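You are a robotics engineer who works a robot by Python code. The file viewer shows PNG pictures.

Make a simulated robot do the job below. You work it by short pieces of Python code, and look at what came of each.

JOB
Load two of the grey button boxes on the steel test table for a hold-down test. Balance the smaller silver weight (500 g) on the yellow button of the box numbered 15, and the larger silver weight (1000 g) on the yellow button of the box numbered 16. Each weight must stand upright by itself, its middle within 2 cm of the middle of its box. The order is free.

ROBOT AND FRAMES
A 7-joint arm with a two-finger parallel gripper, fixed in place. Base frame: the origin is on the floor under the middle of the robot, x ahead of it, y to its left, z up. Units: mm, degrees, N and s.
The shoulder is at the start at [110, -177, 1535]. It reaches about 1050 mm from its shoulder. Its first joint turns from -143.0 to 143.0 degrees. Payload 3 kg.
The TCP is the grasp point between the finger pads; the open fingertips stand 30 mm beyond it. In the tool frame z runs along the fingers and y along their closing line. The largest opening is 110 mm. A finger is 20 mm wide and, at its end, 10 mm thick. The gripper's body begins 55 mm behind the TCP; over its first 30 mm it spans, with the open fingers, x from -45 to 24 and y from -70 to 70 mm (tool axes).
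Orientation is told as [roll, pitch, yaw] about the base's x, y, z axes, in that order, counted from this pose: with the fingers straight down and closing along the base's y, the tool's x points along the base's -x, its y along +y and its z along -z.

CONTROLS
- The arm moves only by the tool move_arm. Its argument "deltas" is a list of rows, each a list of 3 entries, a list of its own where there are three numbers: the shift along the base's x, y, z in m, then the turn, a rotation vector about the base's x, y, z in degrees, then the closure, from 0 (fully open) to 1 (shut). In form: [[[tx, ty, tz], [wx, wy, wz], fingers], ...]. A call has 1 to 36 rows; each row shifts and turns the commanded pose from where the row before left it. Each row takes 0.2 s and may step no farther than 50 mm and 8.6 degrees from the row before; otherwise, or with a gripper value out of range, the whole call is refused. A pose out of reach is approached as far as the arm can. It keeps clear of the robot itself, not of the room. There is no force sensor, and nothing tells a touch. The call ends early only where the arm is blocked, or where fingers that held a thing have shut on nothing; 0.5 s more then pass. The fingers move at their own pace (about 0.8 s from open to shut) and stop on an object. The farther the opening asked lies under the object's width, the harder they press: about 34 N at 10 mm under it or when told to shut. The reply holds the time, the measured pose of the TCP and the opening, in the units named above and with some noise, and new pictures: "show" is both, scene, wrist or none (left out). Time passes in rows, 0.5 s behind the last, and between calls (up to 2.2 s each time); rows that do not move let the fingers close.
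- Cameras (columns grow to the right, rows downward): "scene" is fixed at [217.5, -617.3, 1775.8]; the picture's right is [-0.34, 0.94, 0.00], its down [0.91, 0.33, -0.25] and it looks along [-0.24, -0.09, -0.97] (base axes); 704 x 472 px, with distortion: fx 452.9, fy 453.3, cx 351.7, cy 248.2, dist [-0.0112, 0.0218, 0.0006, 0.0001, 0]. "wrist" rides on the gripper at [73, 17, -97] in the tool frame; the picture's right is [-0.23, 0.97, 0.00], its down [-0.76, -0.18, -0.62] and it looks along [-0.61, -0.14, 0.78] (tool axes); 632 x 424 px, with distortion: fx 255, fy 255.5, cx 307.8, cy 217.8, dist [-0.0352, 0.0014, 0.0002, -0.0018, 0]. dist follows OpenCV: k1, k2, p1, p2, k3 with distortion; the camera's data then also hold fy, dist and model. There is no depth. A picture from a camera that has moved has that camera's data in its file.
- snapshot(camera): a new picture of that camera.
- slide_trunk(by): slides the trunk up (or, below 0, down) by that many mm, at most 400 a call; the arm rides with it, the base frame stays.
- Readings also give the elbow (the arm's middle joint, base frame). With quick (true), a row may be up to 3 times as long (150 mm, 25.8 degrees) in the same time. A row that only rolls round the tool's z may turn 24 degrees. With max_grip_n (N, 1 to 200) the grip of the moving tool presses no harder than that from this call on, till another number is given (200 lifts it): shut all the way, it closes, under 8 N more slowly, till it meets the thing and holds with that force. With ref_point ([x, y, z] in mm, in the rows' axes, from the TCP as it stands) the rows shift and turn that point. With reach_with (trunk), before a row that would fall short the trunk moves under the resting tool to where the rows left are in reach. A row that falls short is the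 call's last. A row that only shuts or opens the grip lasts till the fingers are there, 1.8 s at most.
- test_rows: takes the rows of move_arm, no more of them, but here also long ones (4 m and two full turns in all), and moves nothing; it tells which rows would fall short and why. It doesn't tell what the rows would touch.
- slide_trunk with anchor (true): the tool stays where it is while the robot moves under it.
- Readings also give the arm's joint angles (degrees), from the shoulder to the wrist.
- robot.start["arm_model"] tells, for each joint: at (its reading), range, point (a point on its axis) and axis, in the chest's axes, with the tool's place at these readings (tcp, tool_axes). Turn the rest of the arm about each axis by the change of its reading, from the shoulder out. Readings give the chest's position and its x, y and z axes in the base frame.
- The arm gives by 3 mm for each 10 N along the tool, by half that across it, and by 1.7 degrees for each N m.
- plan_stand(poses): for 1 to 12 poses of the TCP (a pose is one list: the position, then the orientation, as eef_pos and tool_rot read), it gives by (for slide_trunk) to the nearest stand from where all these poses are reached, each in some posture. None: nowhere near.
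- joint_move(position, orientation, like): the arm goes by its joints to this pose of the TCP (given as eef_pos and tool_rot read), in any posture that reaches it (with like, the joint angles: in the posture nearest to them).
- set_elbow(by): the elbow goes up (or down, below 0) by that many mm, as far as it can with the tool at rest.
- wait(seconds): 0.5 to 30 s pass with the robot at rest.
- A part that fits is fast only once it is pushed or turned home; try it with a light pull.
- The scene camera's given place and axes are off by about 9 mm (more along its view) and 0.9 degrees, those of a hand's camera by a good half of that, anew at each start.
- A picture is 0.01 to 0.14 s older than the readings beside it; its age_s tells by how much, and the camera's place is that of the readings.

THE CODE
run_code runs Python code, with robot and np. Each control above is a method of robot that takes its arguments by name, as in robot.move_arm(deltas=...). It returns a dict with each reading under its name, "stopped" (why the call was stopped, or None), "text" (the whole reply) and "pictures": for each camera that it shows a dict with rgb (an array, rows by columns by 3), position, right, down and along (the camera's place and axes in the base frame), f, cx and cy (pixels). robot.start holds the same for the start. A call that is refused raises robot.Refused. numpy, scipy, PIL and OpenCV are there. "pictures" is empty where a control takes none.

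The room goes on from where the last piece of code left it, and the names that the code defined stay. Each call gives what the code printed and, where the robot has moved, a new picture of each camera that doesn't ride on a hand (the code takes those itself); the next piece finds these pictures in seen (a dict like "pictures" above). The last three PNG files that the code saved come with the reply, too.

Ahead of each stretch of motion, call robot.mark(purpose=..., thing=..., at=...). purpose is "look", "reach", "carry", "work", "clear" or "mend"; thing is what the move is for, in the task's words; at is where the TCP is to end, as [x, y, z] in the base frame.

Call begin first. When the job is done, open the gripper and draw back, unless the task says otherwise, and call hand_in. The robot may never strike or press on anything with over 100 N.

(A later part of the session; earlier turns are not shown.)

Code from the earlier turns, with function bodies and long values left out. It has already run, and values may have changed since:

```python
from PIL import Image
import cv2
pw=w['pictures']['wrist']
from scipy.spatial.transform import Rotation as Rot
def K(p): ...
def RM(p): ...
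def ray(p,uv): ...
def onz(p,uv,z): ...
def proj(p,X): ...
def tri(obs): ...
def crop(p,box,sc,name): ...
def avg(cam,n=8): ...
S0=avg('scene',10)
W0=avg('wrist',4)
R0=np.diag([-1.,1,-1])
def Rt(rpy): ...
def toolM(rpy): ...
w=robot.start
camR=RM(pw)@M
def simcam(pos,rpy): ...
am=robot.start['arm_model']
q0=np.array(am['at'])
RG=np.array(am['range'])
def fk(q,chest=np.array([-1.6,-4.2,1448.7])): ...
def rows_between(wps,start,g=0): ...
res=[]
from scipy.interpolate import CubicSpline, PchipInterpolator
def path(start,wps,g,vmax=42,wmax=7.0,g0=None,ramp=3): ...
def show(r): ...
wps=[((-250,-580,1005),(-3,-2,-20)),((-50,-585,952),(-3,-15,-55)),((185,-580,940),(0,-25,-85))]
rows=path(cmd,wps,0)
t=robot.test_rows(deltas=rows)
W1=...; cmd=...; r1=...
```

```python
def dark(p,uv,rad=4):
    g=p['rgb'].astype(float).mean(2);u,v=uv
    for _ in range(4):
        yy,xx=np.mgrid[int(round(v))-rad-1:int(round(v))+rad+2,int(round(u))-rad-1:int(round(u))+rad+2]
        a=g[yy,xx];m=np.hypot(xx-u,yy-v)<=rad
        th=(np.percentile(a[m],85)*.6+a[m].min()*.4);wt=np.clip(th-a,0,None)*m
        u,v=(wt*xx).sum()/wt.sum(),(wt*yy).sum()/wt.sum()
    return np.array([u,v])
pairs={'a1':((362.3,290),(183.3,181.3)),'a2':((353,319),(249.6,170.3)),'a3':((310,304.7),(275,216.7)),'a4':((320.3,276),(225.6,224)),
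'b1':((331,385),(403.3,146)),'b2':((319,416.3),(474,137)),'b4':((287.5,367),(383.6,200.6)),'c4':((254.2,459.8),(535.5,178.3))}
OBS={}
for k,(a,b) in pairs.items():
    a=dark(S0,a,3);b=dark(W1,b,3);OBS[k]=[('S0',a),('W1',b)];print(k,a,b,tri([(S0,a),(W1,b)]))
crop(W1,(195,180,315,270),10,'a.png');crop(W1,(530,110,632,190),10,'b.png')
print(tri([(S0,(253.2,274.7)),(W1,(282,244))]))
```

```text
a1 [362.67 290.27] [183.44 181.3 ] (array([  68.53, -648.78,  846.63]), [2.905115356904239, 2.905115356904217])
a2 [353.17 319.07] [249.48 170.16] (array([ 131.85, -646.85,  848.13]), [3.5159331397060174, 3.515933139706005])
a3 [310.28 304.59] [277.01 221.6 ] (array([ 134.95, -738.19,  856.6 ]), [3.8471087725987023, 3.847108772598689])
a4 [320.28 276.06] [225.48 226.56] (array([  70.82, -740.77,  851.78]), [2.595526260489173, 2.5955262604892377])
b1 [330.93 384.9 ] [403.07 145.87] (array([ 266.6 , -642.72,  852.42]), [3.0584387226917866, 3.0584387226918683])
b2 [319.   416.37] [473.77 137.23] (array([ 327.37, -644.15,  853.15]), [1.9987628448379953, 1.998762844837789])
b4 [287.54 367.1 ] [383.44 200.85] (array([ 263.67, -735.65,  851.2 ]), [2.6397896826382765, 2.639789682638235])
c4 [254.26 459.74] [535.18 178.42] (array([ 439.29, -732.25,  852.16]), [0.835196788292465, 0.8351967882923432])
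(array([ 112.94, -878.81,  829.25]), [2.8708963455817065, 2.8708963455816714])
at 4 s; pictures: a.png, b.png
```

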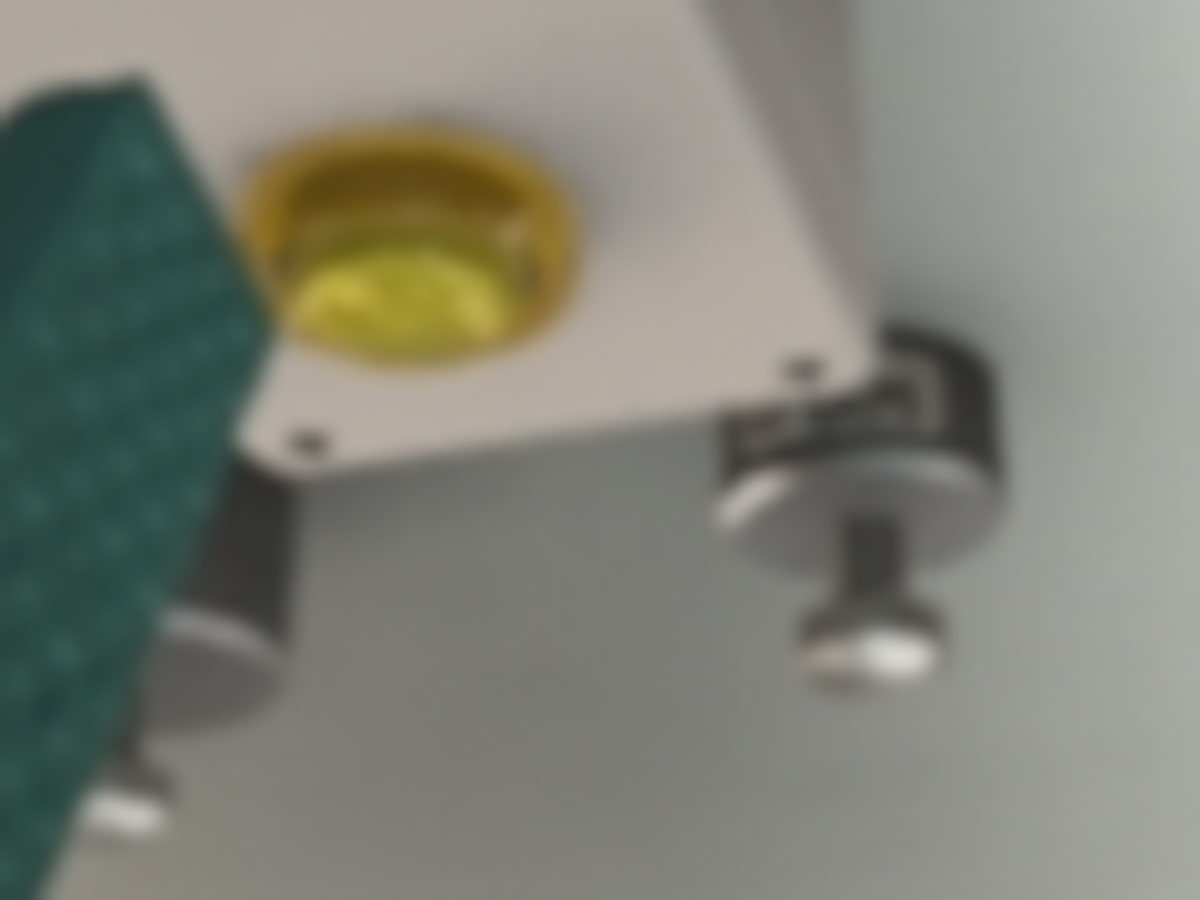

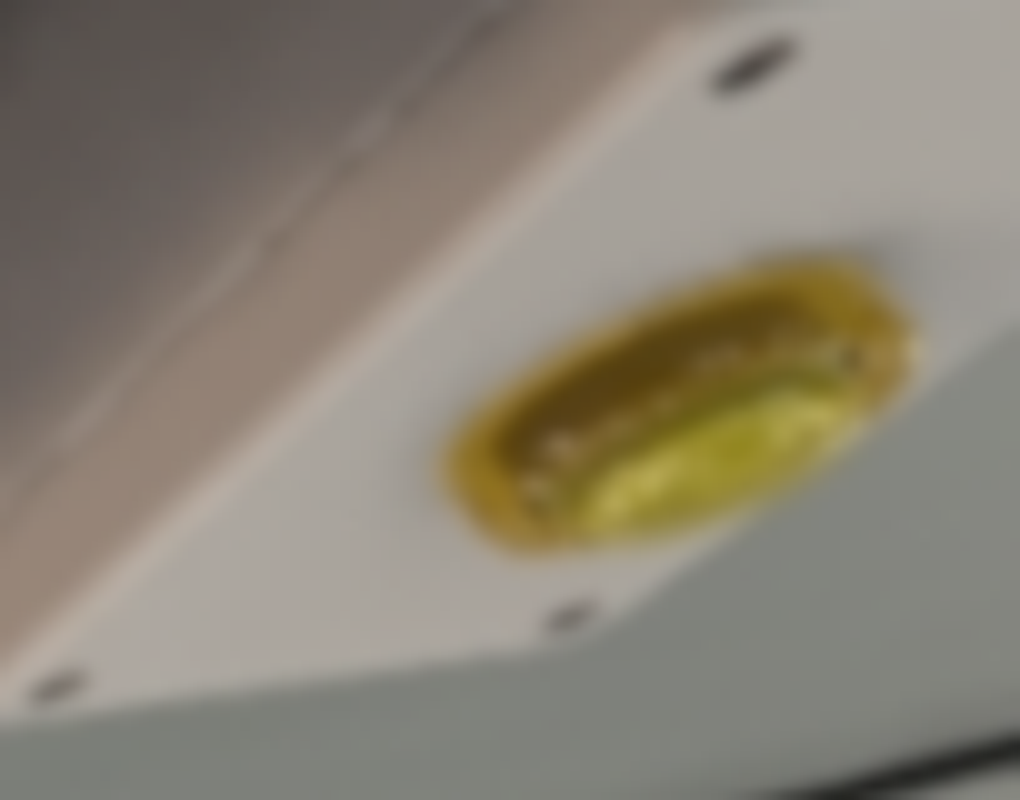

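```python
from scipy.optimize import least_squares, minimize
print(fk(np.array(r1['joint angles']),np.array(r1['chest position']))[0],r1['eef_pos'])
def ik(pos,rpy,dz,qs):
    ch=np.array([0,-4,1450.+dz]);M=toolM(rpy);mid=RG.mean(1);half=(RG[:,1]-RG[:,0])/2
    def f(q):
        p,R=fk(q,ch);return np.r_[p-pos,Rot.from_matrix(R@M.T).as_rotvec(degrees=True)*5,((q-mid)/half)**3*.5]
    s=least_squares(f,np.clip(qs,RG[:,0]+.1,RG[:,1]-.1),bounds=(RG[:,0],RG[:,1]));return s.x.round(),round(np.linalg.norm(s.fun[:6]),1)
keys=[[-20,-880,825],[113,-878,810],[100,-693,900],[100,-693,990],[295,-690,900],[295,-690,980]]
for pit in (-15,-20):
  for dz in (-250,-300,-350,-400):
    print(pit,dz,[ik(np.array(P),(0,pit,-90),dz,np.array([80,15,10,15,20,-30,20])) for P in keys[:1]+keys[2:4]])
  print(robot.plan_stand(poses=[P+[0,pit,-90] for P in keys])['text'])
```

```text
[  84.99 -567.21  868.42] [188.7, -579.1, 936.8]
-15 -250 [(array([ 89.,  23.,   7.,  11.,   8., -32., -10.]), np.float64(27.5)), (array([ 74.,  14.,  36.,  29.,  84., -39.,  44.]), np.float64(46.1)), (array([ 78.,  18.,  36.,  30.,  92., -39.,  46.]), np.float64(89.5))]
-15 -300 [(array([ 89.,  25.,   7.,  11.,   7., -33., -10.]), np.float64(24.2)), (array([ 76.,  16.,  36.,  29.,  89., -39.,  45.]), np.float64(70.6)), (array([ 80.,  19.,  36.,  30.,  96., -39.,  47.]), np.float64(112.6))]
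-15 -350 [(array([ 89.,  26.,   7.,  11.,   6., -35., -10.]), np.float64(24.4)), (array([ 79.,  18.,  36.,  30.,  93., -39.,  46.]), np.float64(94.1)), (array([ 82.,  21.,  36.,  30., 100., -39.,  47.]), np.float64(135.6))]
-15 -400 [(array([ 89.,  28.,   7.,  11.,   5., -36., -10.]), np.float64(28.0)), (array([ 81.,  20.,  36.,  30.,  97., -39.,  47.]), np.float64(117.2)), (array([ 83.,  23.,  36.,  29., 102., -39.,  47.]), np.float64(158.8))]
by: None
-20 -250 [(array([ 90.,  23.,   7.,  11.,   9., -30., -10.]), np.float64(14.9)), (array([ 74.,  14.,  36.,  30.,  83., -39.,  47.]), np.float64(32.1)), (array([ 79.,  18.,  36.,  30.,  92., -39.,  48.]), np.float64(74.0))]
-20 -300 [(array([ 90.,  25.,   7.,  11.,   8., -32., -10.]), np.float64(11.2)), (array([ 77.,  16.,  36.,  30.,  88., -39.,  47.]), np.float64(55.7)), (array([ 80.,  20.,  36.,  30.,  95., -39.,  48.]), np.float64(96.6))]
-20 -350 [(array([ 90.,  26.,   7.,  11.,   7., -34., -10.]), np.float64(11.1)), (array([ 79.,  18.,  36.,  30.,  92., -39.,  48.]), np.float64(78.6)), (array([ 82.,  22.,  36.,  30.,  98., -39.,  48.]), np.float64(119.2))]
-20 -400 [(array([ 89.,  28.,   7.,  11.,   6., -35., -10.]), np.float64(14.5)), (array([ 81.,  20.,  36.,  30.,  96., -39.,  48.]), np.float64(101.1)), (array([ 82.,  23.,  36.,  30., 100., -39.,  47.]), np.float64(142.2))]
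by: -100.0
at 4 s; pictures: scene
```

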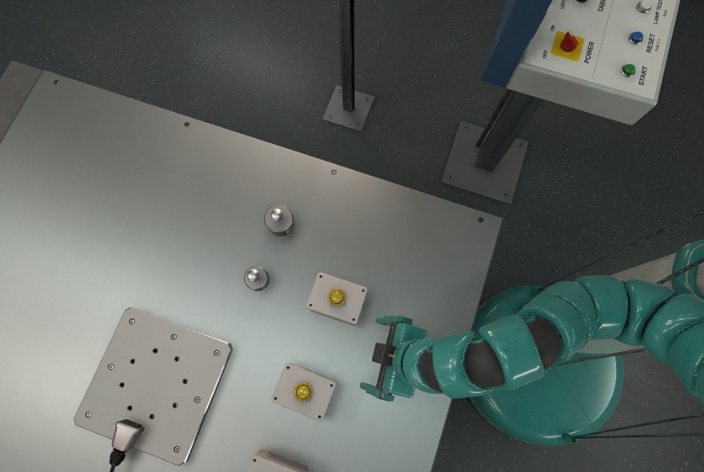

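```python
def chain(q,par,ch):
    R=np.eye(3);p=np.array([112.0,-173.2,85.4])+ch;pts=[p.copy()]
    def rot(ax,a):
        nonlocal R;R=R@cv2.Rodrigues(np.array(ax,float)*np.radians(a))[0]
    def go(L):
        nonlocal p;p=p+R@np.array([0,0,-L]);pts.append(p.copy())
    rot([0,0,-1],q[0]);go(85)
    for i in range(3): rot([0,-1,0],q[1]);go(65)
    for i in range(2): rot([-1,0,0],q[2]);go(65)
    for i in range(4): rot([0,-1,0] if par[0]==0 else [-1,0,0],q[3]);go(65)
    rot([0,0,-1],q[4]);go(par[2])
    for i in range(3): rot(par[1],q[5]);go(par[3] if i<2 else 60)
    rot([0,0,-1],q[6]);go(135)
    return p,R,np.array(pts)
best=[]
for a in (0,1):
  for b in ([0,1,0],[0,-1,0],[1,0,0],[-1,0,0]):
    for c,d in ((70,60),(60,65)):
      p,R,pp=chain(q0,(a,b,c,d),np.zeros(3));p1,R1,_=chain(r1['joint angles'],(a,b,c,d),np.array(r1['chest position']))
      best.append((np.linalg.norm(p-am['tcp']).round(1),np.linalg.norm(p1-r1['eef_pos']).round(1),a,b,c,d,(R.T@np.array(am['tool_axes']).T).round(2).tolist()))
for b in sorted(best)[:4]:print(b)
print(chain(q0,(0,[0,-1,0],70,60),np.zeros(3))[2])
```

```text
(np.float64(1.8), np.float64(6.2), 0, [0, -1, 0], 60, 65, [[-1.0, 0.0, -0.0], [0.0, 1.0, -0.0], [0.0, -0.0, -1.0]])
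(np.float64(9.0), np.float64(14.3), 0, [0, -1, 0], 70, 60, [[-1.0, 0.0, -0.0], [0.0, 1.0, -0.0], [0.0, -0.0, -1.0]])
(np.float64(290.0), np.float64(677.4), 1, [-1, 0, 0], 60, 65, [[-0.27, 0.01, 0.96], [0.95, 0.12, 0.27], [-0.12, 0.99, -0.04]])
(np.float64(293.4), np.float64(677.1), 1, [-1, 0, 0], 70, 60, [[-0.27, 0.01, 0.96], [0.95, 0.12, 0.27], [-0.12, 0.99, -0.04]])
[[ 112.   -173.2    85.4 ]
 [ 112.   -173.2     0.4 ]
 [ 109.3  -191.01  -62.05]
 [ 104.12 -225.24 -117.07]
 [  96.86 -273.2  -160.33]
 [  52.93 -306.07 -195.18]
 [ -10.59 -311.06 -208.07]
 [ -73.91 -325.66 -209.56]
 [-133.71 -349.09 -199.6 ]
 [-186.86 -380.14 -178.7 ]
 [-230.55 -417.17 -147.96]
 [-277.6  -457.05 -114.85]
 [-322.45 -495.19 -126.44]
 [-351.47 -519.98 -172.74]
 [-351.49 -520.18 -232.74]
 [-351.56 -520.64 -367.73]]
at 4 s; pictures: none, as the robot has not moved
```

```python
PAR=(0,[0,-1,0],60,65)
def fk(q,ch):
    p,R,_=chain(q,PAR,ch);return p,R@R0
keys=[[-20,-880,820],[-20,-860,930],[113,-878,805],[100,-693,890],[100,-700,930],[100,-670,990],[295,-690,890],[295,-670,970]]
for pit in (-15,-20,-25):
  for dz in (-150,-200,-250,-300,-350):
    o=[ik(np.array(P),(0,pit,-90),dz,np.array([80,5,10,25,20,-30,20])) for P in keys]
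    print(pit,dz,[float(a[1]) for a in o],o[0][0],o[4][0])
```

```text
-15 -150 [0.0, 0.0, 0.0, 0.0, 0.0, 5.8, 0.0, 14.0] [ 84.  25.  12.   2.  11. -23. -19.] [ 80.  10.  30.  28.  66. -39.  31.]
-15 -200 [0.0, 0.0, 0.0, 0.0, 1.8, 26.6, 0.0, 38.0] [ 75.  25.  18.   3.  14. -25. -21.] [ 77.  12.  36.  28.  78. -39.  34.]
-15 -250 [0.0, 0.0, 0.0, 6.6, 24.9, 46.1, 21.4, 60.0] [ 71.  26.  21.   4.  14. -28. -21.] [ 82.  13.  36.  29.  83. -39.  36.]
-15 -300 [0.0, 0.0, 0.0, 28.9, 46.5, 65.3, 45.8, 80.6] [ 68.  27.  23.   5.  12. -30. -22.] [ 86.  15.  36.  30.  89. -39.  38.]
-15 -350 [0.0, 0.0, 0.0, 49.8, 67.2, 85.0, 68.5, 100.7] [ 68.  29.  23.   5.   9. -32. -22.] [ 89.  17.  36.  31.  95. -39.  40.]
-20 -150 [0.0, 0.0, 0.0, 0.0, 0.0, 0.0, 0.0, 3.0] [ 75.  22.  18.   4.  21. -23. -21.] [ 83.   9.  29.  30.  64. -38.  33.]
-20 -200 [0.0, 0.0, 0.0, 0.0, 0.0, 8.3, 0.0, 26.2] [ 72.  22.  21.   7.  23. -26. -19.] [ 83.  12.  32.  30.  73. -39.  36.]
-20 -250 [0.0, 0.0, 0.0, 0.0, 6.5, 27.5, 9.3, 47.6] [ 71.  22.  23.   9.  24. -29. -17.] [ 82.  14.  36.  30.  82. -39.  38.]
-20 -300 [0.0, 0.0, 0.0, 10.4, 27.7, 46.6, 33.1, 67.8] [ 69.  23.  24.  10.  23. -32. -17.] [ 86.  15.  36.  31.  88. -39.  39.]
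-20 -350 [0.0, 0.0, 0.0, 31.0, 48.2, 66.2, 55.4, 87.5] [ 67.  25.  26.   9.  20. -33. -19.] [ 89.  17.  36.  31.  93. -39.  41.]
-25 -150 [0.0, 0.0, 0.0, 0.0, 0.0, 0.0, 0.0, 0.0] [ 75.  19.  19.   8.  27. -24. -17.] [ 86.   8.  29.  31.  61. -36.  34.]
-25 -200 [0.0, 0.0, 0.0, 0.0, 0.0, 0.0, 0.0, 15.5] [ 75.  18.  20.  11.  28. -27. -14.] [ 88.  11.  30.  32.  69. -38.  37.]
-25 -250 [0.0, 0.0, 0.0, 0.0, 0.0, 9.4, 0.0, 36.1] [ 75.  19.  21.  13.  29. -30. -12.] [ 87.  13.  33.  32.  79. -39.  40.]
-25 -300 [0.0, 0.0, 0.0, 0.0, 9.3, 28.2, 21.3, 55.6] [ 75.  20.  23.  14.  30. -32. -11.] [ 86.  15.  36.  31.  87. -39.  41.]
-25 -350 [0.0, 0.0, 0.0, 12.6, 29.5, 47.7, 42.9, 74.6] [ 73.  22.  24.  14.  29. -34. -12.] [ 89.  17.  36.  32.  92. -39.  42.]
at 4 s; pictures: none, as the robot has not moved
```

```python
wps=[((160,-720,938),(0,-20,-98)),((130,-835,900),(0,-15,-110))]
rows=path(cmd,wps,0);t=robot.test_rows(deltas=rows);print(len(rows),t['text'])
if t['text'].startswith('every'):
    robot.mark(purpose='reach',thing='smaller silver weight (500 g)',at=[130,-835,900])
    r=robot.move_arm(deltas=rows);show(r);cmd=wps[-1]
    r2a=r;W2a=avg('wrist',4)
    r=robot.slide_trunk(by=-150,anchor=True);show(r)
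    W2=avg('wrist',6);r2=r;crop(W2,(0,0,632,424),2,'w.png');S2=avg('scene',4)
```

```text
9 every row is in reach
clock: 7.0
eef_pos: [132.3, -835.5, 902.2]
tool_rot: [-0.1, -15.1, -109.9]
width: 109.8
joint angles: [62.0, 16.4, 16.0, 9.9, 14.1, -26.3, 24.1]
elbow: [142.0, -556.8, 1160.4]
joints allow a turn about the tool's z of: [160.0, -190.0]
trunk travel left (down, up): [-842.0, 48.0]
chest position: [0.6, -5.4, 1450.4]
chest axes: [[1.0, 0.0, -0.0003], [0.0, 1.0, 0.0033], [0.0003, -0.0033, 1.0]]
clock: 10.0
eef_pos: [130.5, -834.1, 900.3]
tool_rot: [0.0, -15.1, -110.1]
width: 109.8
joint angles: [63.1, 16.7, 19.9, 16.9, 20.7, -36.1, 27.0]
elbow: [120.9, -564.7, 1071.9]
trunk travel left (down, up): [-692.0, 198.0]
chest position: [1.1, -4.9, 1301.4]
chest axes: [[1.0, -0.0008, -0.0004], [0.0008, 1.0, 0.0035], [0.0004, -0.0035, 1.0]]
at 10 s; pictures: scene, w.png
```

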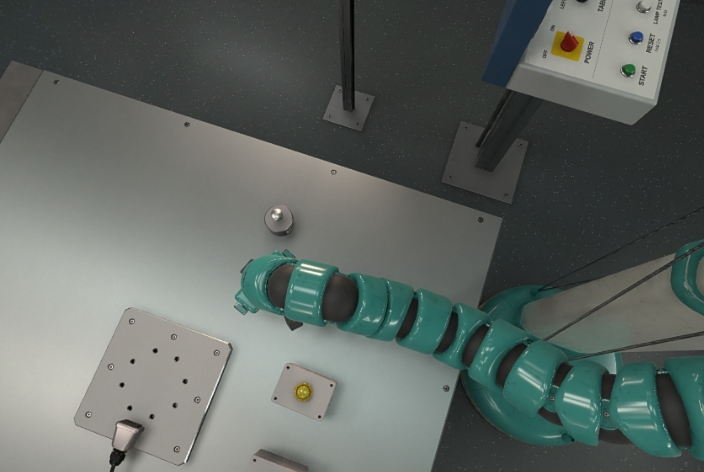

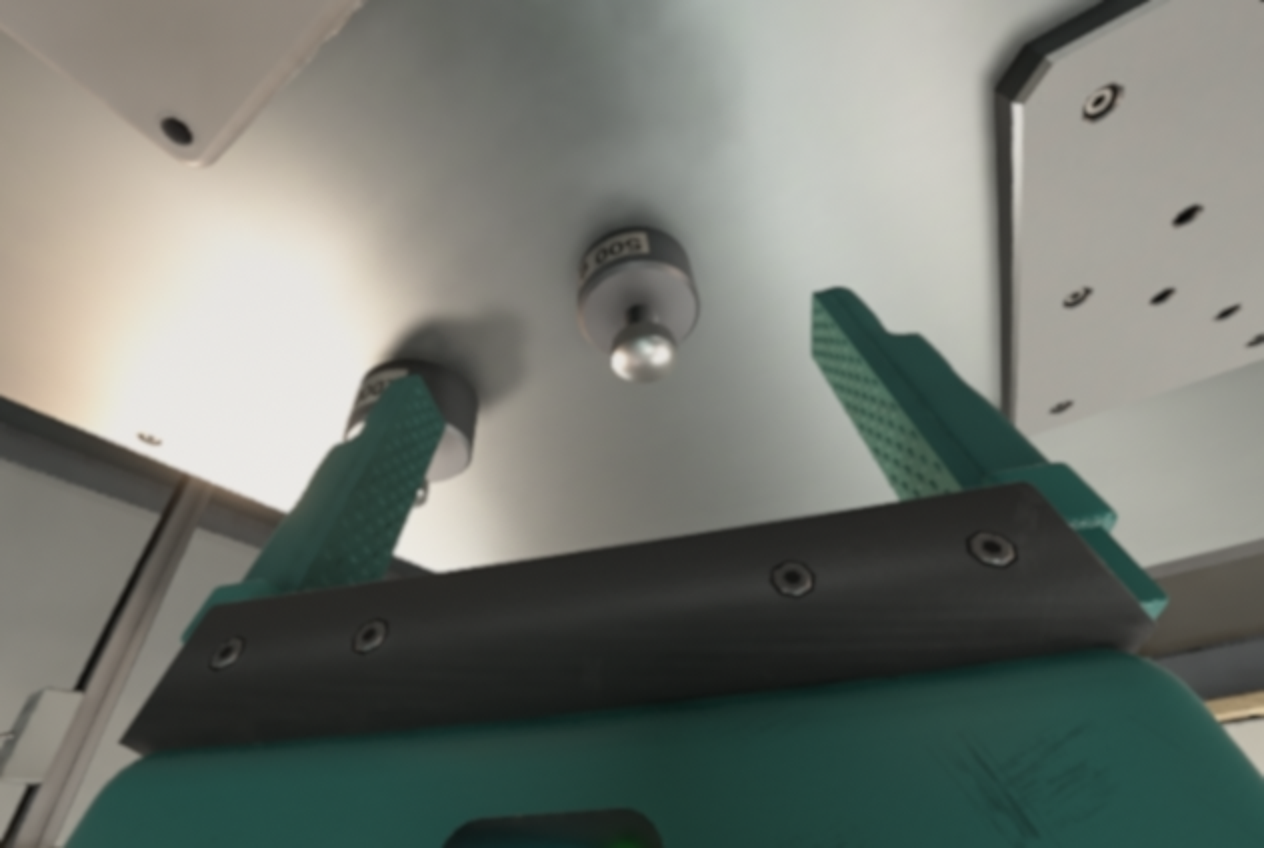

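```python
tc=dict(pw);tc['position']=np.array([73,17,-97.]);tc['right'],tc['down'],tc['along']=camR
print(proj(tc,[[10,-55,30],[-10,-55,30],[10,55,30],[-10,55,30],[10,65,30],[10,-65,30]]))
for rr,W in ((r1,W1),(r2a,W2a),(r2,W2)):
    M=toolM(rr['tool_rot']);print(M.T@(W['position']-rr['eef_pos']))
crop(W2,(270,100,370,200),10,'a.png');crop(W2,(160,165,260,265),10,'b.png');crop(W2,(390,130,490,230),10,'c.png')
```

```text
[[211.18 186.68]
 [225.54 213.33]
 [405.06 145.93]
 [405.01 178.61]
 [424.5  141.96]
 [195.62 190.04]]
[ 73.57  16.42 -97.76]
[ 74.18  17.   -96.79]
[ 73.32  18.38 -96.22]
at 10 s; pictures: a.png, b.png, c.png
```

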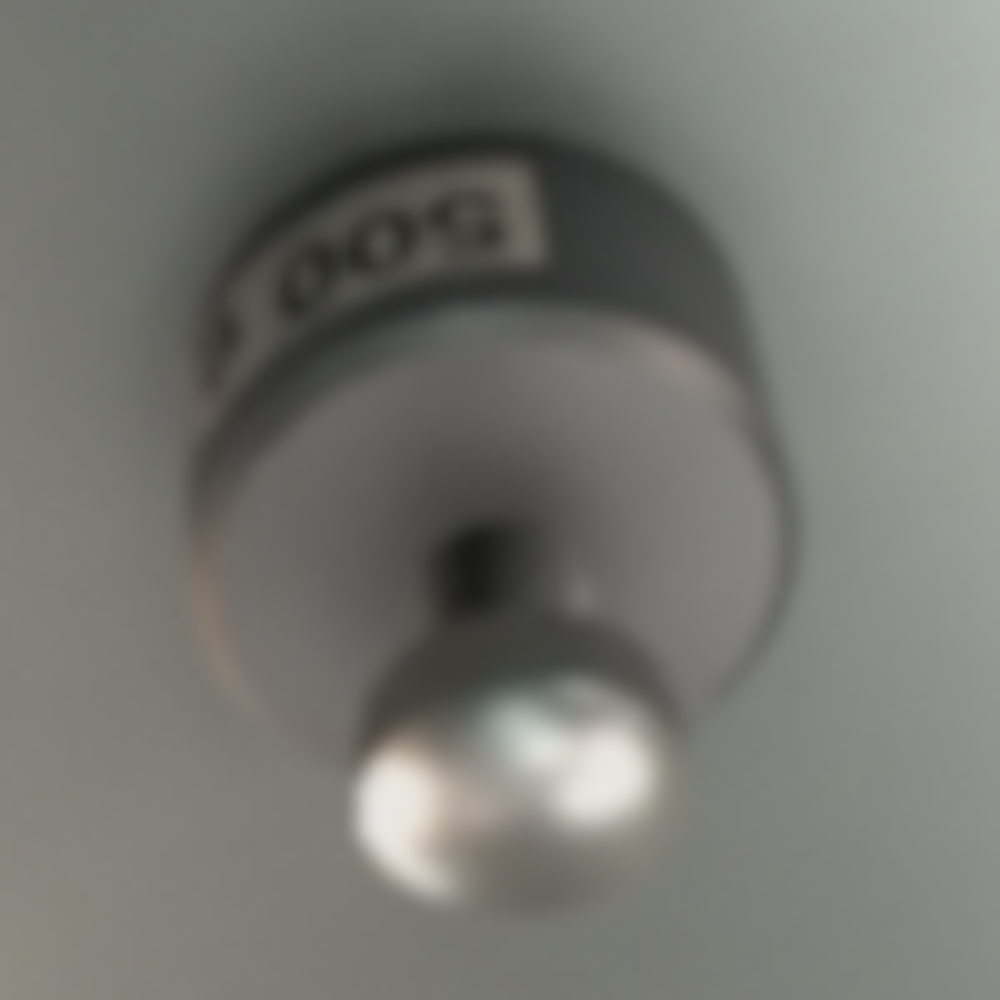

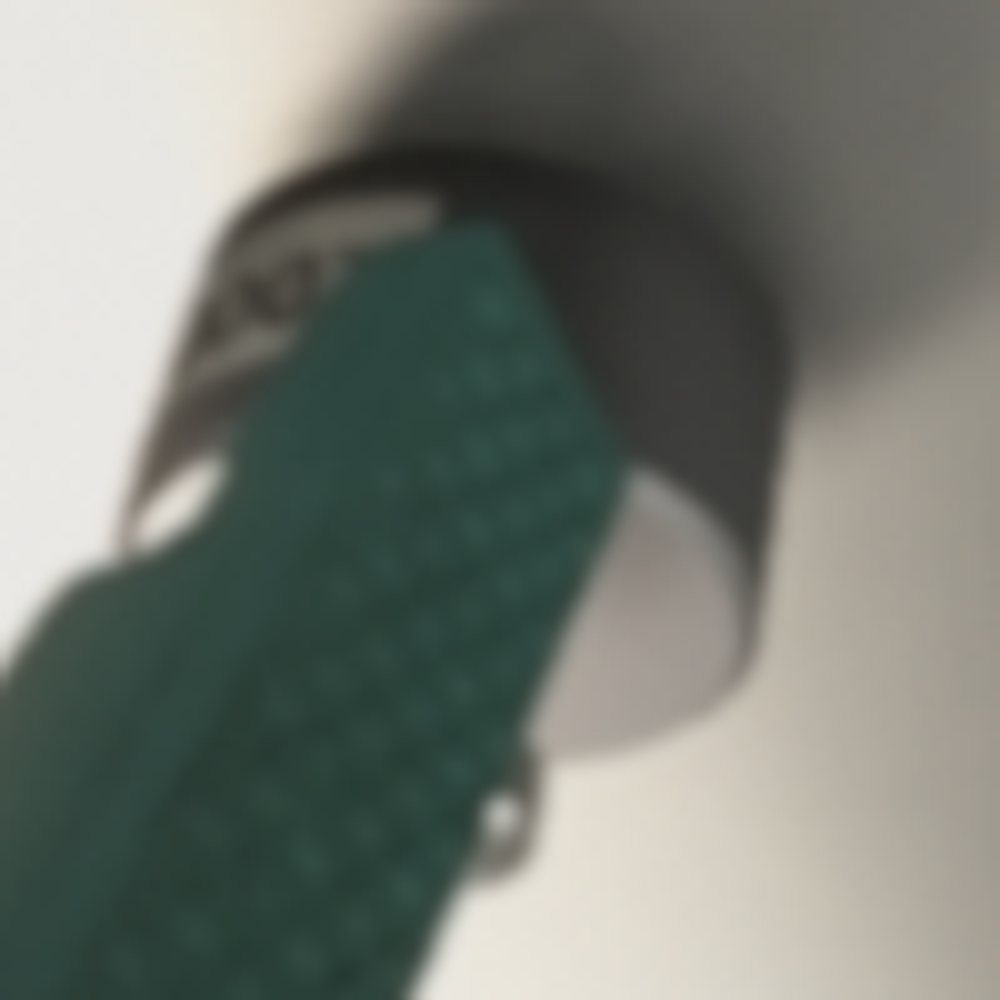

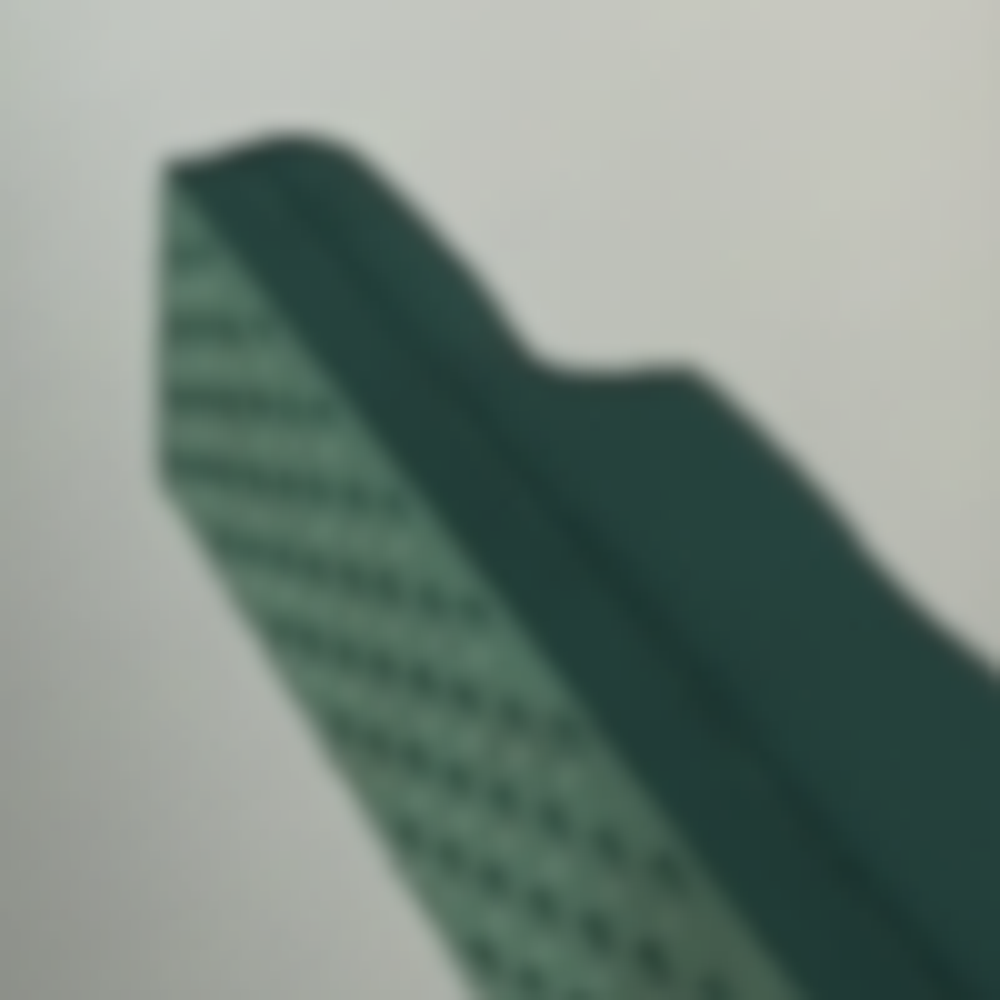

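```python
V={'S0':S0,'W0':W0,'W1':W1,'W2':W2,'W2a':W2a}
def add(k,v,uv,rad=0):
    uv=dark(V[v],uv,rad) if rad else np.array(uv,float)
    OBS.setdefault(k,[]);OBS[k]=[o for o in OBS[k] if o[0]!=v]+[(v,uv)]
add('a3','W1',(274.8,216.5));add('a4','W1',(225.4,223.9));add('a4','W2',(88,65),11)
for k,s,a,b in [('p1',(176.7,358.7),(593.3,107.3),(391.5,230.7)),('p2',(155,350.7),(581,148),(387.5,239.7)),('p3',(132.5,361.3),(613.5,156),(400,243))]:
    add(k,'S0',s,4);add(k,'W2',a,9);add(k,'W1',b,3)
add('q1','S0',(216.5,352.5));add('q1','W2',(549.5,50.7));add('q1','W1',(377.3,217.4))
add('t1','S0',(480.3,219.5));add('t1','W0',(372,183))
add('t2','S0',(333.4,171.8));add('t2','W2',(74.5,219));add('t2','W1',(98,224.4))
add('t3','S0',(186.5,124));add('t3','W0',(33,249.5))
add('ks','S0',(253.2,274.7));add('ks','W1',(281.7,243.5));add('ks','W2',(321.5,175.2))
add('kl','S0',(276.7,214));add('kl','W1',(206,259.2))
def cp(o,pts,sc=10): return [(o[0]+a/sc-.5,o[1]+b/sc-.5) for a,b in pts]
# circles: (name of axis point, 'top'/'bot', view, pixels)
CIR=[('ks','top','W2',cp((270,100),[(188,540),(802,540),(500,296),(703,715),(250,715),(350,333),(700,350)])),
     ('ks','bot','W2',cp((270,100),[(490,128),(300,195),(680,200)])),
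     ('ks','top','W1',cp((195,180),[(717,520),(1005,495),(860,447),(860,582)])),
     ('ks','bot','W1',cp((195,180),[(900,325),(970,345)])),
     ('ks','top','S0',cp((230,195),[(137,826),(256,706),(172,742),(172,910)])),
     ('kl','top','S0',cp((230,195),[(338,240),(484,95),(380,135),(480,378),(600,320)])),
     ('kl','bot','W2',cp((160,165),[(420,143),(280,178),(600,180),(750,275)])),
     ('kl','top','W2',cp((160,165),[(640,462),(757,640),(660,745),(560,765),(128,530)])),
     ('kl','top','W1',cp((195,180),[(180,608),(288,670),(190,737)]))]
FING=[([10,-55,30],(209.3,186.2)),([-10,-55,30],(222.6,210.5)),([10,55,30],(405.8,145.6)),([-10,55,30],(405.5,177.2))]
def corr(p,d):
    q=dict(p);R=RM(p);u,_,vt=np.linalg.svd(R);R=u@vt;q['position']=np.array(p['position'])+R.T@d[:3]
    q['right'],q['down'],q['along']=Rot.from_rotvec(d[3:],degrees=True).as_matrix()@R;return q
def BA(verbose=True):
    ks=list(OBS);vs=[v for v in V if v[0]=='W'];X0=[tri([(V[v],uv) for v,uv in OBS[k]])[0] for k in ks]
    x0=np.r_[np.zeros(12+6*len(vs)),np.ravel(X0),[780,850,795,24,28,28,48]]
    def un(x):
        C={'S0':corr(S0,x[:6])}
        for i,v in enumerate(vs):C[v]=corr(V[v],x[6:12]+x[12+6*i:18+6*i])
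        return C,dict(zip(ks,x[12+6*len(vs):-7].reshape(-1,3))),x[-7:]
    def f(x,rep=False):
        C,X,e=un(x);r=[x[:6]/[5,5,8,.6,.6,.6],x[6:12]/[3,3,4,.35,.35,.35],x[12:12+6*len(vs)]/np.tile([.6,.6,.6,.1,.1,.1],len(vs))]
        for k in ks:
            for v,uv in OBS[k]:
                d=proj(C[v],X[k])[0]-uv;r.append(d/(.3 if k[0] in 'abcp' else .6))
                if rep and np.abs(d).max()>.7:print(k,v,d)
            zi={'t':0,'a':1,'b':1,'c':1,'p':2}.get(k[0])
            if zi is not None:r.append([(X[k][2]-e[zi])/(.2 if zi else .7)])
        for k,t,v,P in CIR:
            rad,h=e[3:5] if k=='ks' else e[5:7];z=e[0]+(h if t=='top' else 1)
            d=[np.linalg.norm(onz(C[v],uv,z)[:2]-X[k][:2])-rad for uv in P];r.append(np.array(d)/(.8 if v not in('S0','W1') else 1.5))
            if rep:print(k,t,v,np.round(d,1))
        c=corr(tc,x[6:12])
        for P,uv in FING:
            d=proj(c,P)[0]-uv;r.append(d/1.0)
            if rep:print('f',d)
        return np.concatenate(r)
    s=least_squares(f,x0,loss='soft_l1',f_scale=2.);C,X,e=un(s.x)
    if verbose:
        f(s.x,True);print(s.x[:12]);print('table,box,plate,rs,hs,rl,hl',e)
        sd=np.sqrt(np.diag(np.linalg.inv(s.jac.T@s.jac)));print('sd',sd[-7:],sd[6:12])
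        for k in ks:print(k,X[k])
    return C,X,e,s.x
C,X,E,xs=BA()
```

```text
kl W1 [-1.72 -0.02]
ks top W2 [-0.4 -0.1  0.2 -0.2 -0.2  0.1 -0.1]
ks bot W2 [ 0.2 -0.6 -0.3]
ks top W1 [-0.2 -0.9  2.1  2.3]
ks bot W1 [1.7 0.7]
ks top S0 [-0.2  0.4  0.8 -1. ]
kl top S0 [0.4 0.1 1.2 1.3 0.9]
kl bot W2 [ 0.5  0.2 -0.7 -0.8]
kl top W2 [ 0.5 -1.3  0.1  0.2 -0.9]
kl top W1 [ 1.9 -1.2  2.2]
f [-0.27 -1.14]
f [0.87 1.84]
f [-0.18 -0.84]
f [-0.23  0.76]
[-3.4  -0.27  2.81  0.52  0.1  -0.17 -0.62  1.2   1.9  -0.31 -0.44  0.27]
table,box,plate,rs,hs,rl,hl [778.21 847.97 791.89  26.38  24.84  32.33  35.05]
sd [1.2  0.85 1.34 0.29 0.73 0.38 0.63] [0.52 0.52 0.76 0.14 0.14 0.12]
a1 [  75.14 -649.75  848.  ]
a2 [ 137.4  -648.65  847.99]
a3 [ 139.1  -740.83  847.95]
a4 [  76.91 -742.37  847.89]
b1 [ 273.   -646.89  847.98]
b2 [ 335.   -648.66  847.98]
b4 [ 269.86 -739.49  847.98]
c4 [ 448.19 -736.58  847.96]
p1 [ 335.14 -974.56  791.88]
p2 [  335.1  -1024.66   791.91]
p3 [  370.75 -1060.17   791.87]
q1 [ 294.97 -899.44  792.29]
t1 [-180.01 -450.35  778.29]
t2 [-178.12 -810.18  778.22]
t3 [ -176.98 -1191.21   778.21]
ks [ 119.7  -880.91  826.07]
kl [ -20.1  -881.77  836.27]
at 10 s; pictures: none, as the robot has not moved
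```

```python
def tcp_of(W):
    R=RM(W);u,_,vt=np.linalg.svd(R);R=u@vt;M=R.T@camRn
    return W['position']-M@np.array([73,17,-97.]), Rot.from_matrix(M@R0).as_euler('xyz',degrees=True)
camRn=Rot.from_matrix(np.array([RM(W)@toolM(rr['tool_rot']) for rr,W in ((w,W0),(r1,W1),(r2a,W2a),(r2,W2))])).mean().as_matrix()
print(tcp_of(W2))
wps=[((125,-866,852),(0,-15,-110)),((121.5,-875.8,814),(0,-15,-110))]
rows=path(cmd,wps,0.27,vmax=22);t=robot.test_rows(deltas=rows);print(len(rows),t['text'])
def overlay(W,c,circles,box,sc,name):
    im=np.array(Image.fromarray(W['rgb']).crop(box).resize(((box[2]-box[0])*sc,(box[3]-box[1])*sc),Image.BICUBIC))
    a=np.linspace(0,2*np.pi,48,endpoint=False)
    for (x,y,z),rad in circles:
        for u in proj(c,np.c_[x+rad*np.cos(a),y+rad*np.sin(a),z+0*a]):
            cv2.circle(im,(int((u[0]+.5-box[0])*sc),int((u[1]+.5-box[1])*sc)),2,(255,0,0),-1)
    Image.fromarray(im).save(name)
if t['text'].startswith('every'):
    robot.mark(purpose='reach',thing='smaller silver weight (500 g)',at=[121.5,-875.8,814])
    r=robot.move_arm(deltas=rows);show(r);cmd=wps[-1]
    W3=avg('wrist',6);r3=r;print(tcp_of(W3));x,y,_=X['ks']
    overlay(W3,corr(W3,xs[6:12]),[((x,y,E[0]),E[3]),((x,y,E[0]+E[4]),E[3])],(210,100,420,290),6,'a.png');crop(W3,(0,0,632,424),2,'w.png')
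```

```text
(array([ 131.77, -834.4 ,  899.42]), array([  -0.14,  -15.05, -110.01]))
7 every row is in reach
clock: 11.9
eef_pos: [123.5, -876.8, 815.2]
tool_rot: [-0.1, -15.0, -110.0]
width: 79.9
joint angles: [62.9, 21.7, 15.9, 5.6, 8.0, -25.6, 18.5]
elbow: [152.0, -604.2, 1081.7]
joints allow a turn about the tool's z of: [150.0, -190.0]
trunk travel left (down, up): [-692.0, 198.0]
chest position: [0.7, -4.5, 1299.2]
chest axes: [[1.0, 0.0, -0.0004], [0.0, 1.0, 0.0036], [0.0004, -0.0036, 1.0]]
(array([ 124.64, -875.31,  813.73]), array([  -0.18,  -14.99, -110.  ]))
at 12 s; pictures: scene, a.png, w.png
```

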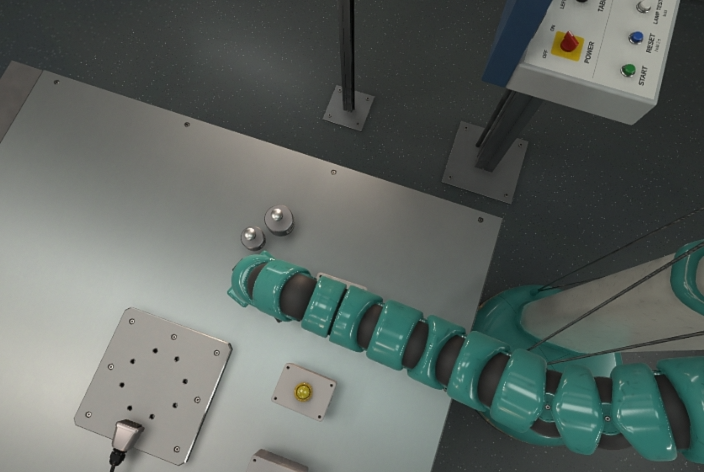

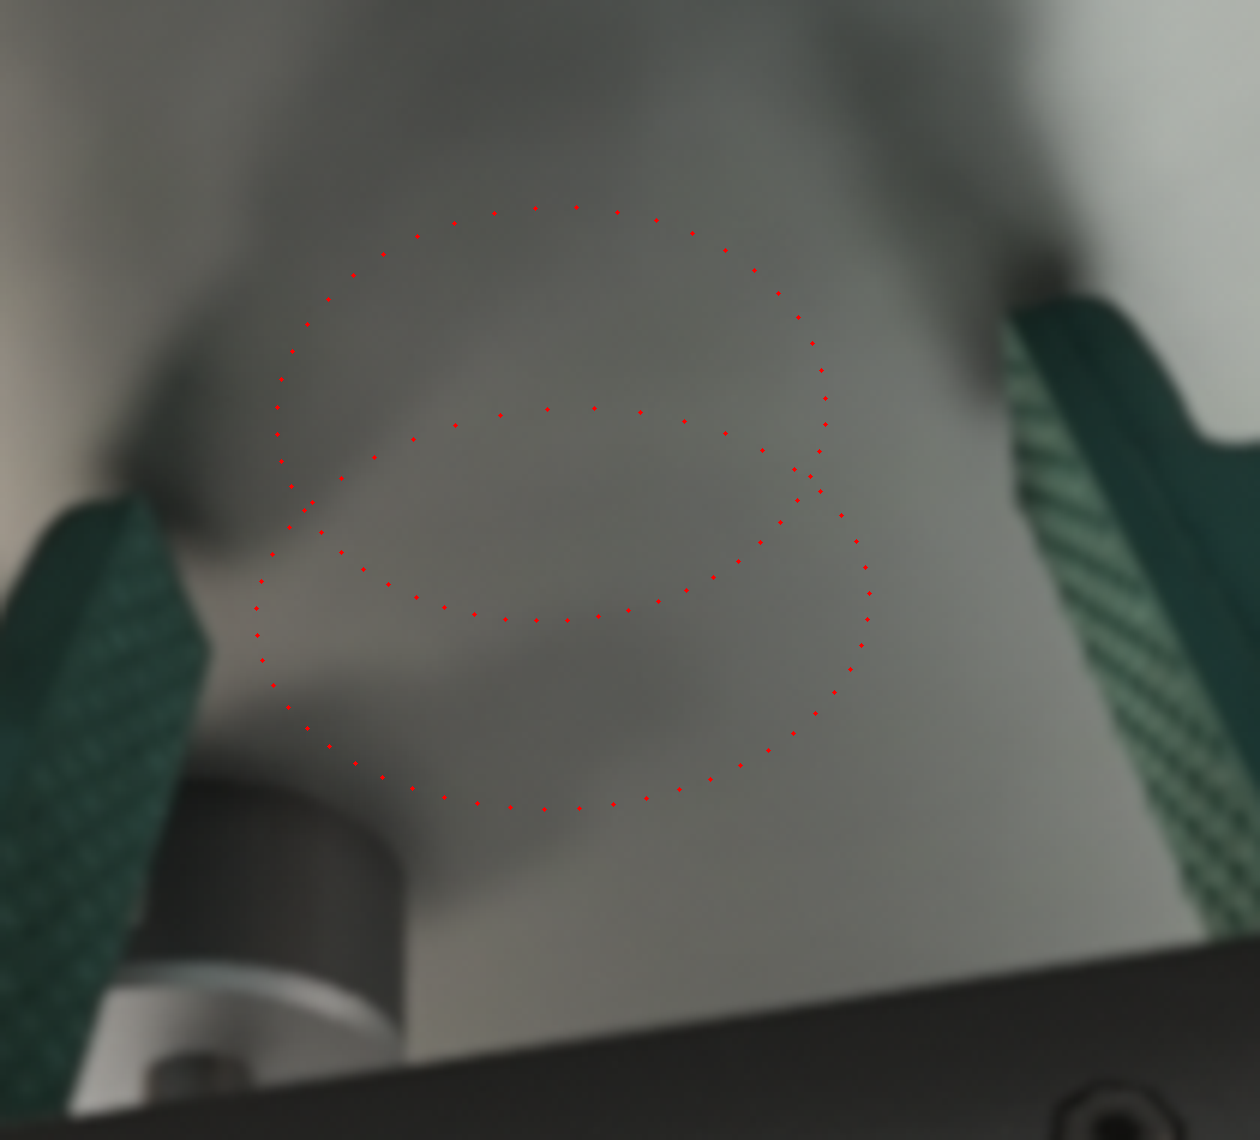

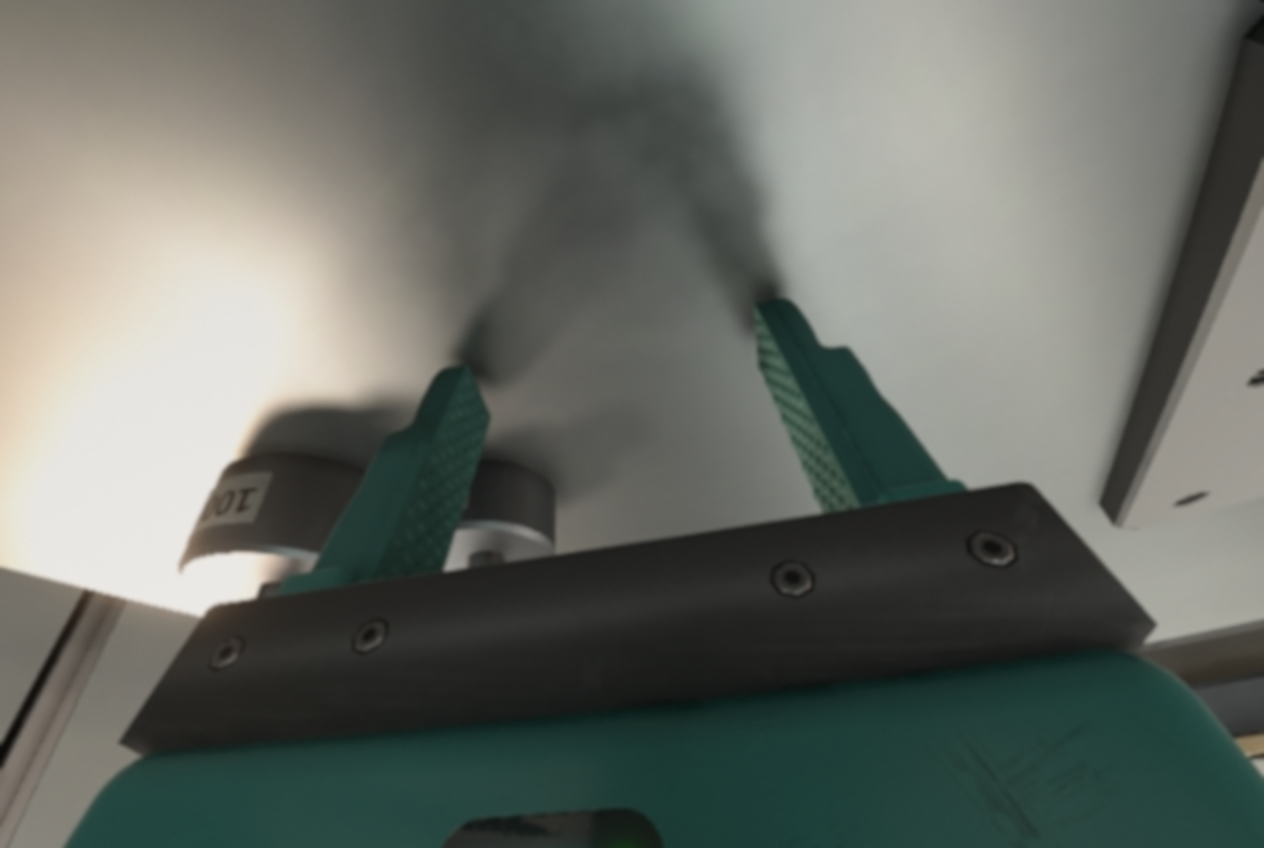

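```python
S3=avg('scene',10);W3b=avg('wrist',6)
print(np.abs(W3b['rgb'].astype(int)-W3['rgb']).max())
crop(S3,(230,195,310,265),12,'a.png');crop(W3b,(80,200,290,320),6,'b.png')
d=np.abs(S3['rgb'].astype(int)-S0['rgb']).sum(2);Image.fromarray(np.clip(d*2,0,255).astype(np.uint8)).resize((1408,944)).save('d.png')
```

```text
3
at 12 s; pictures: a.png, b.png, d.png
```

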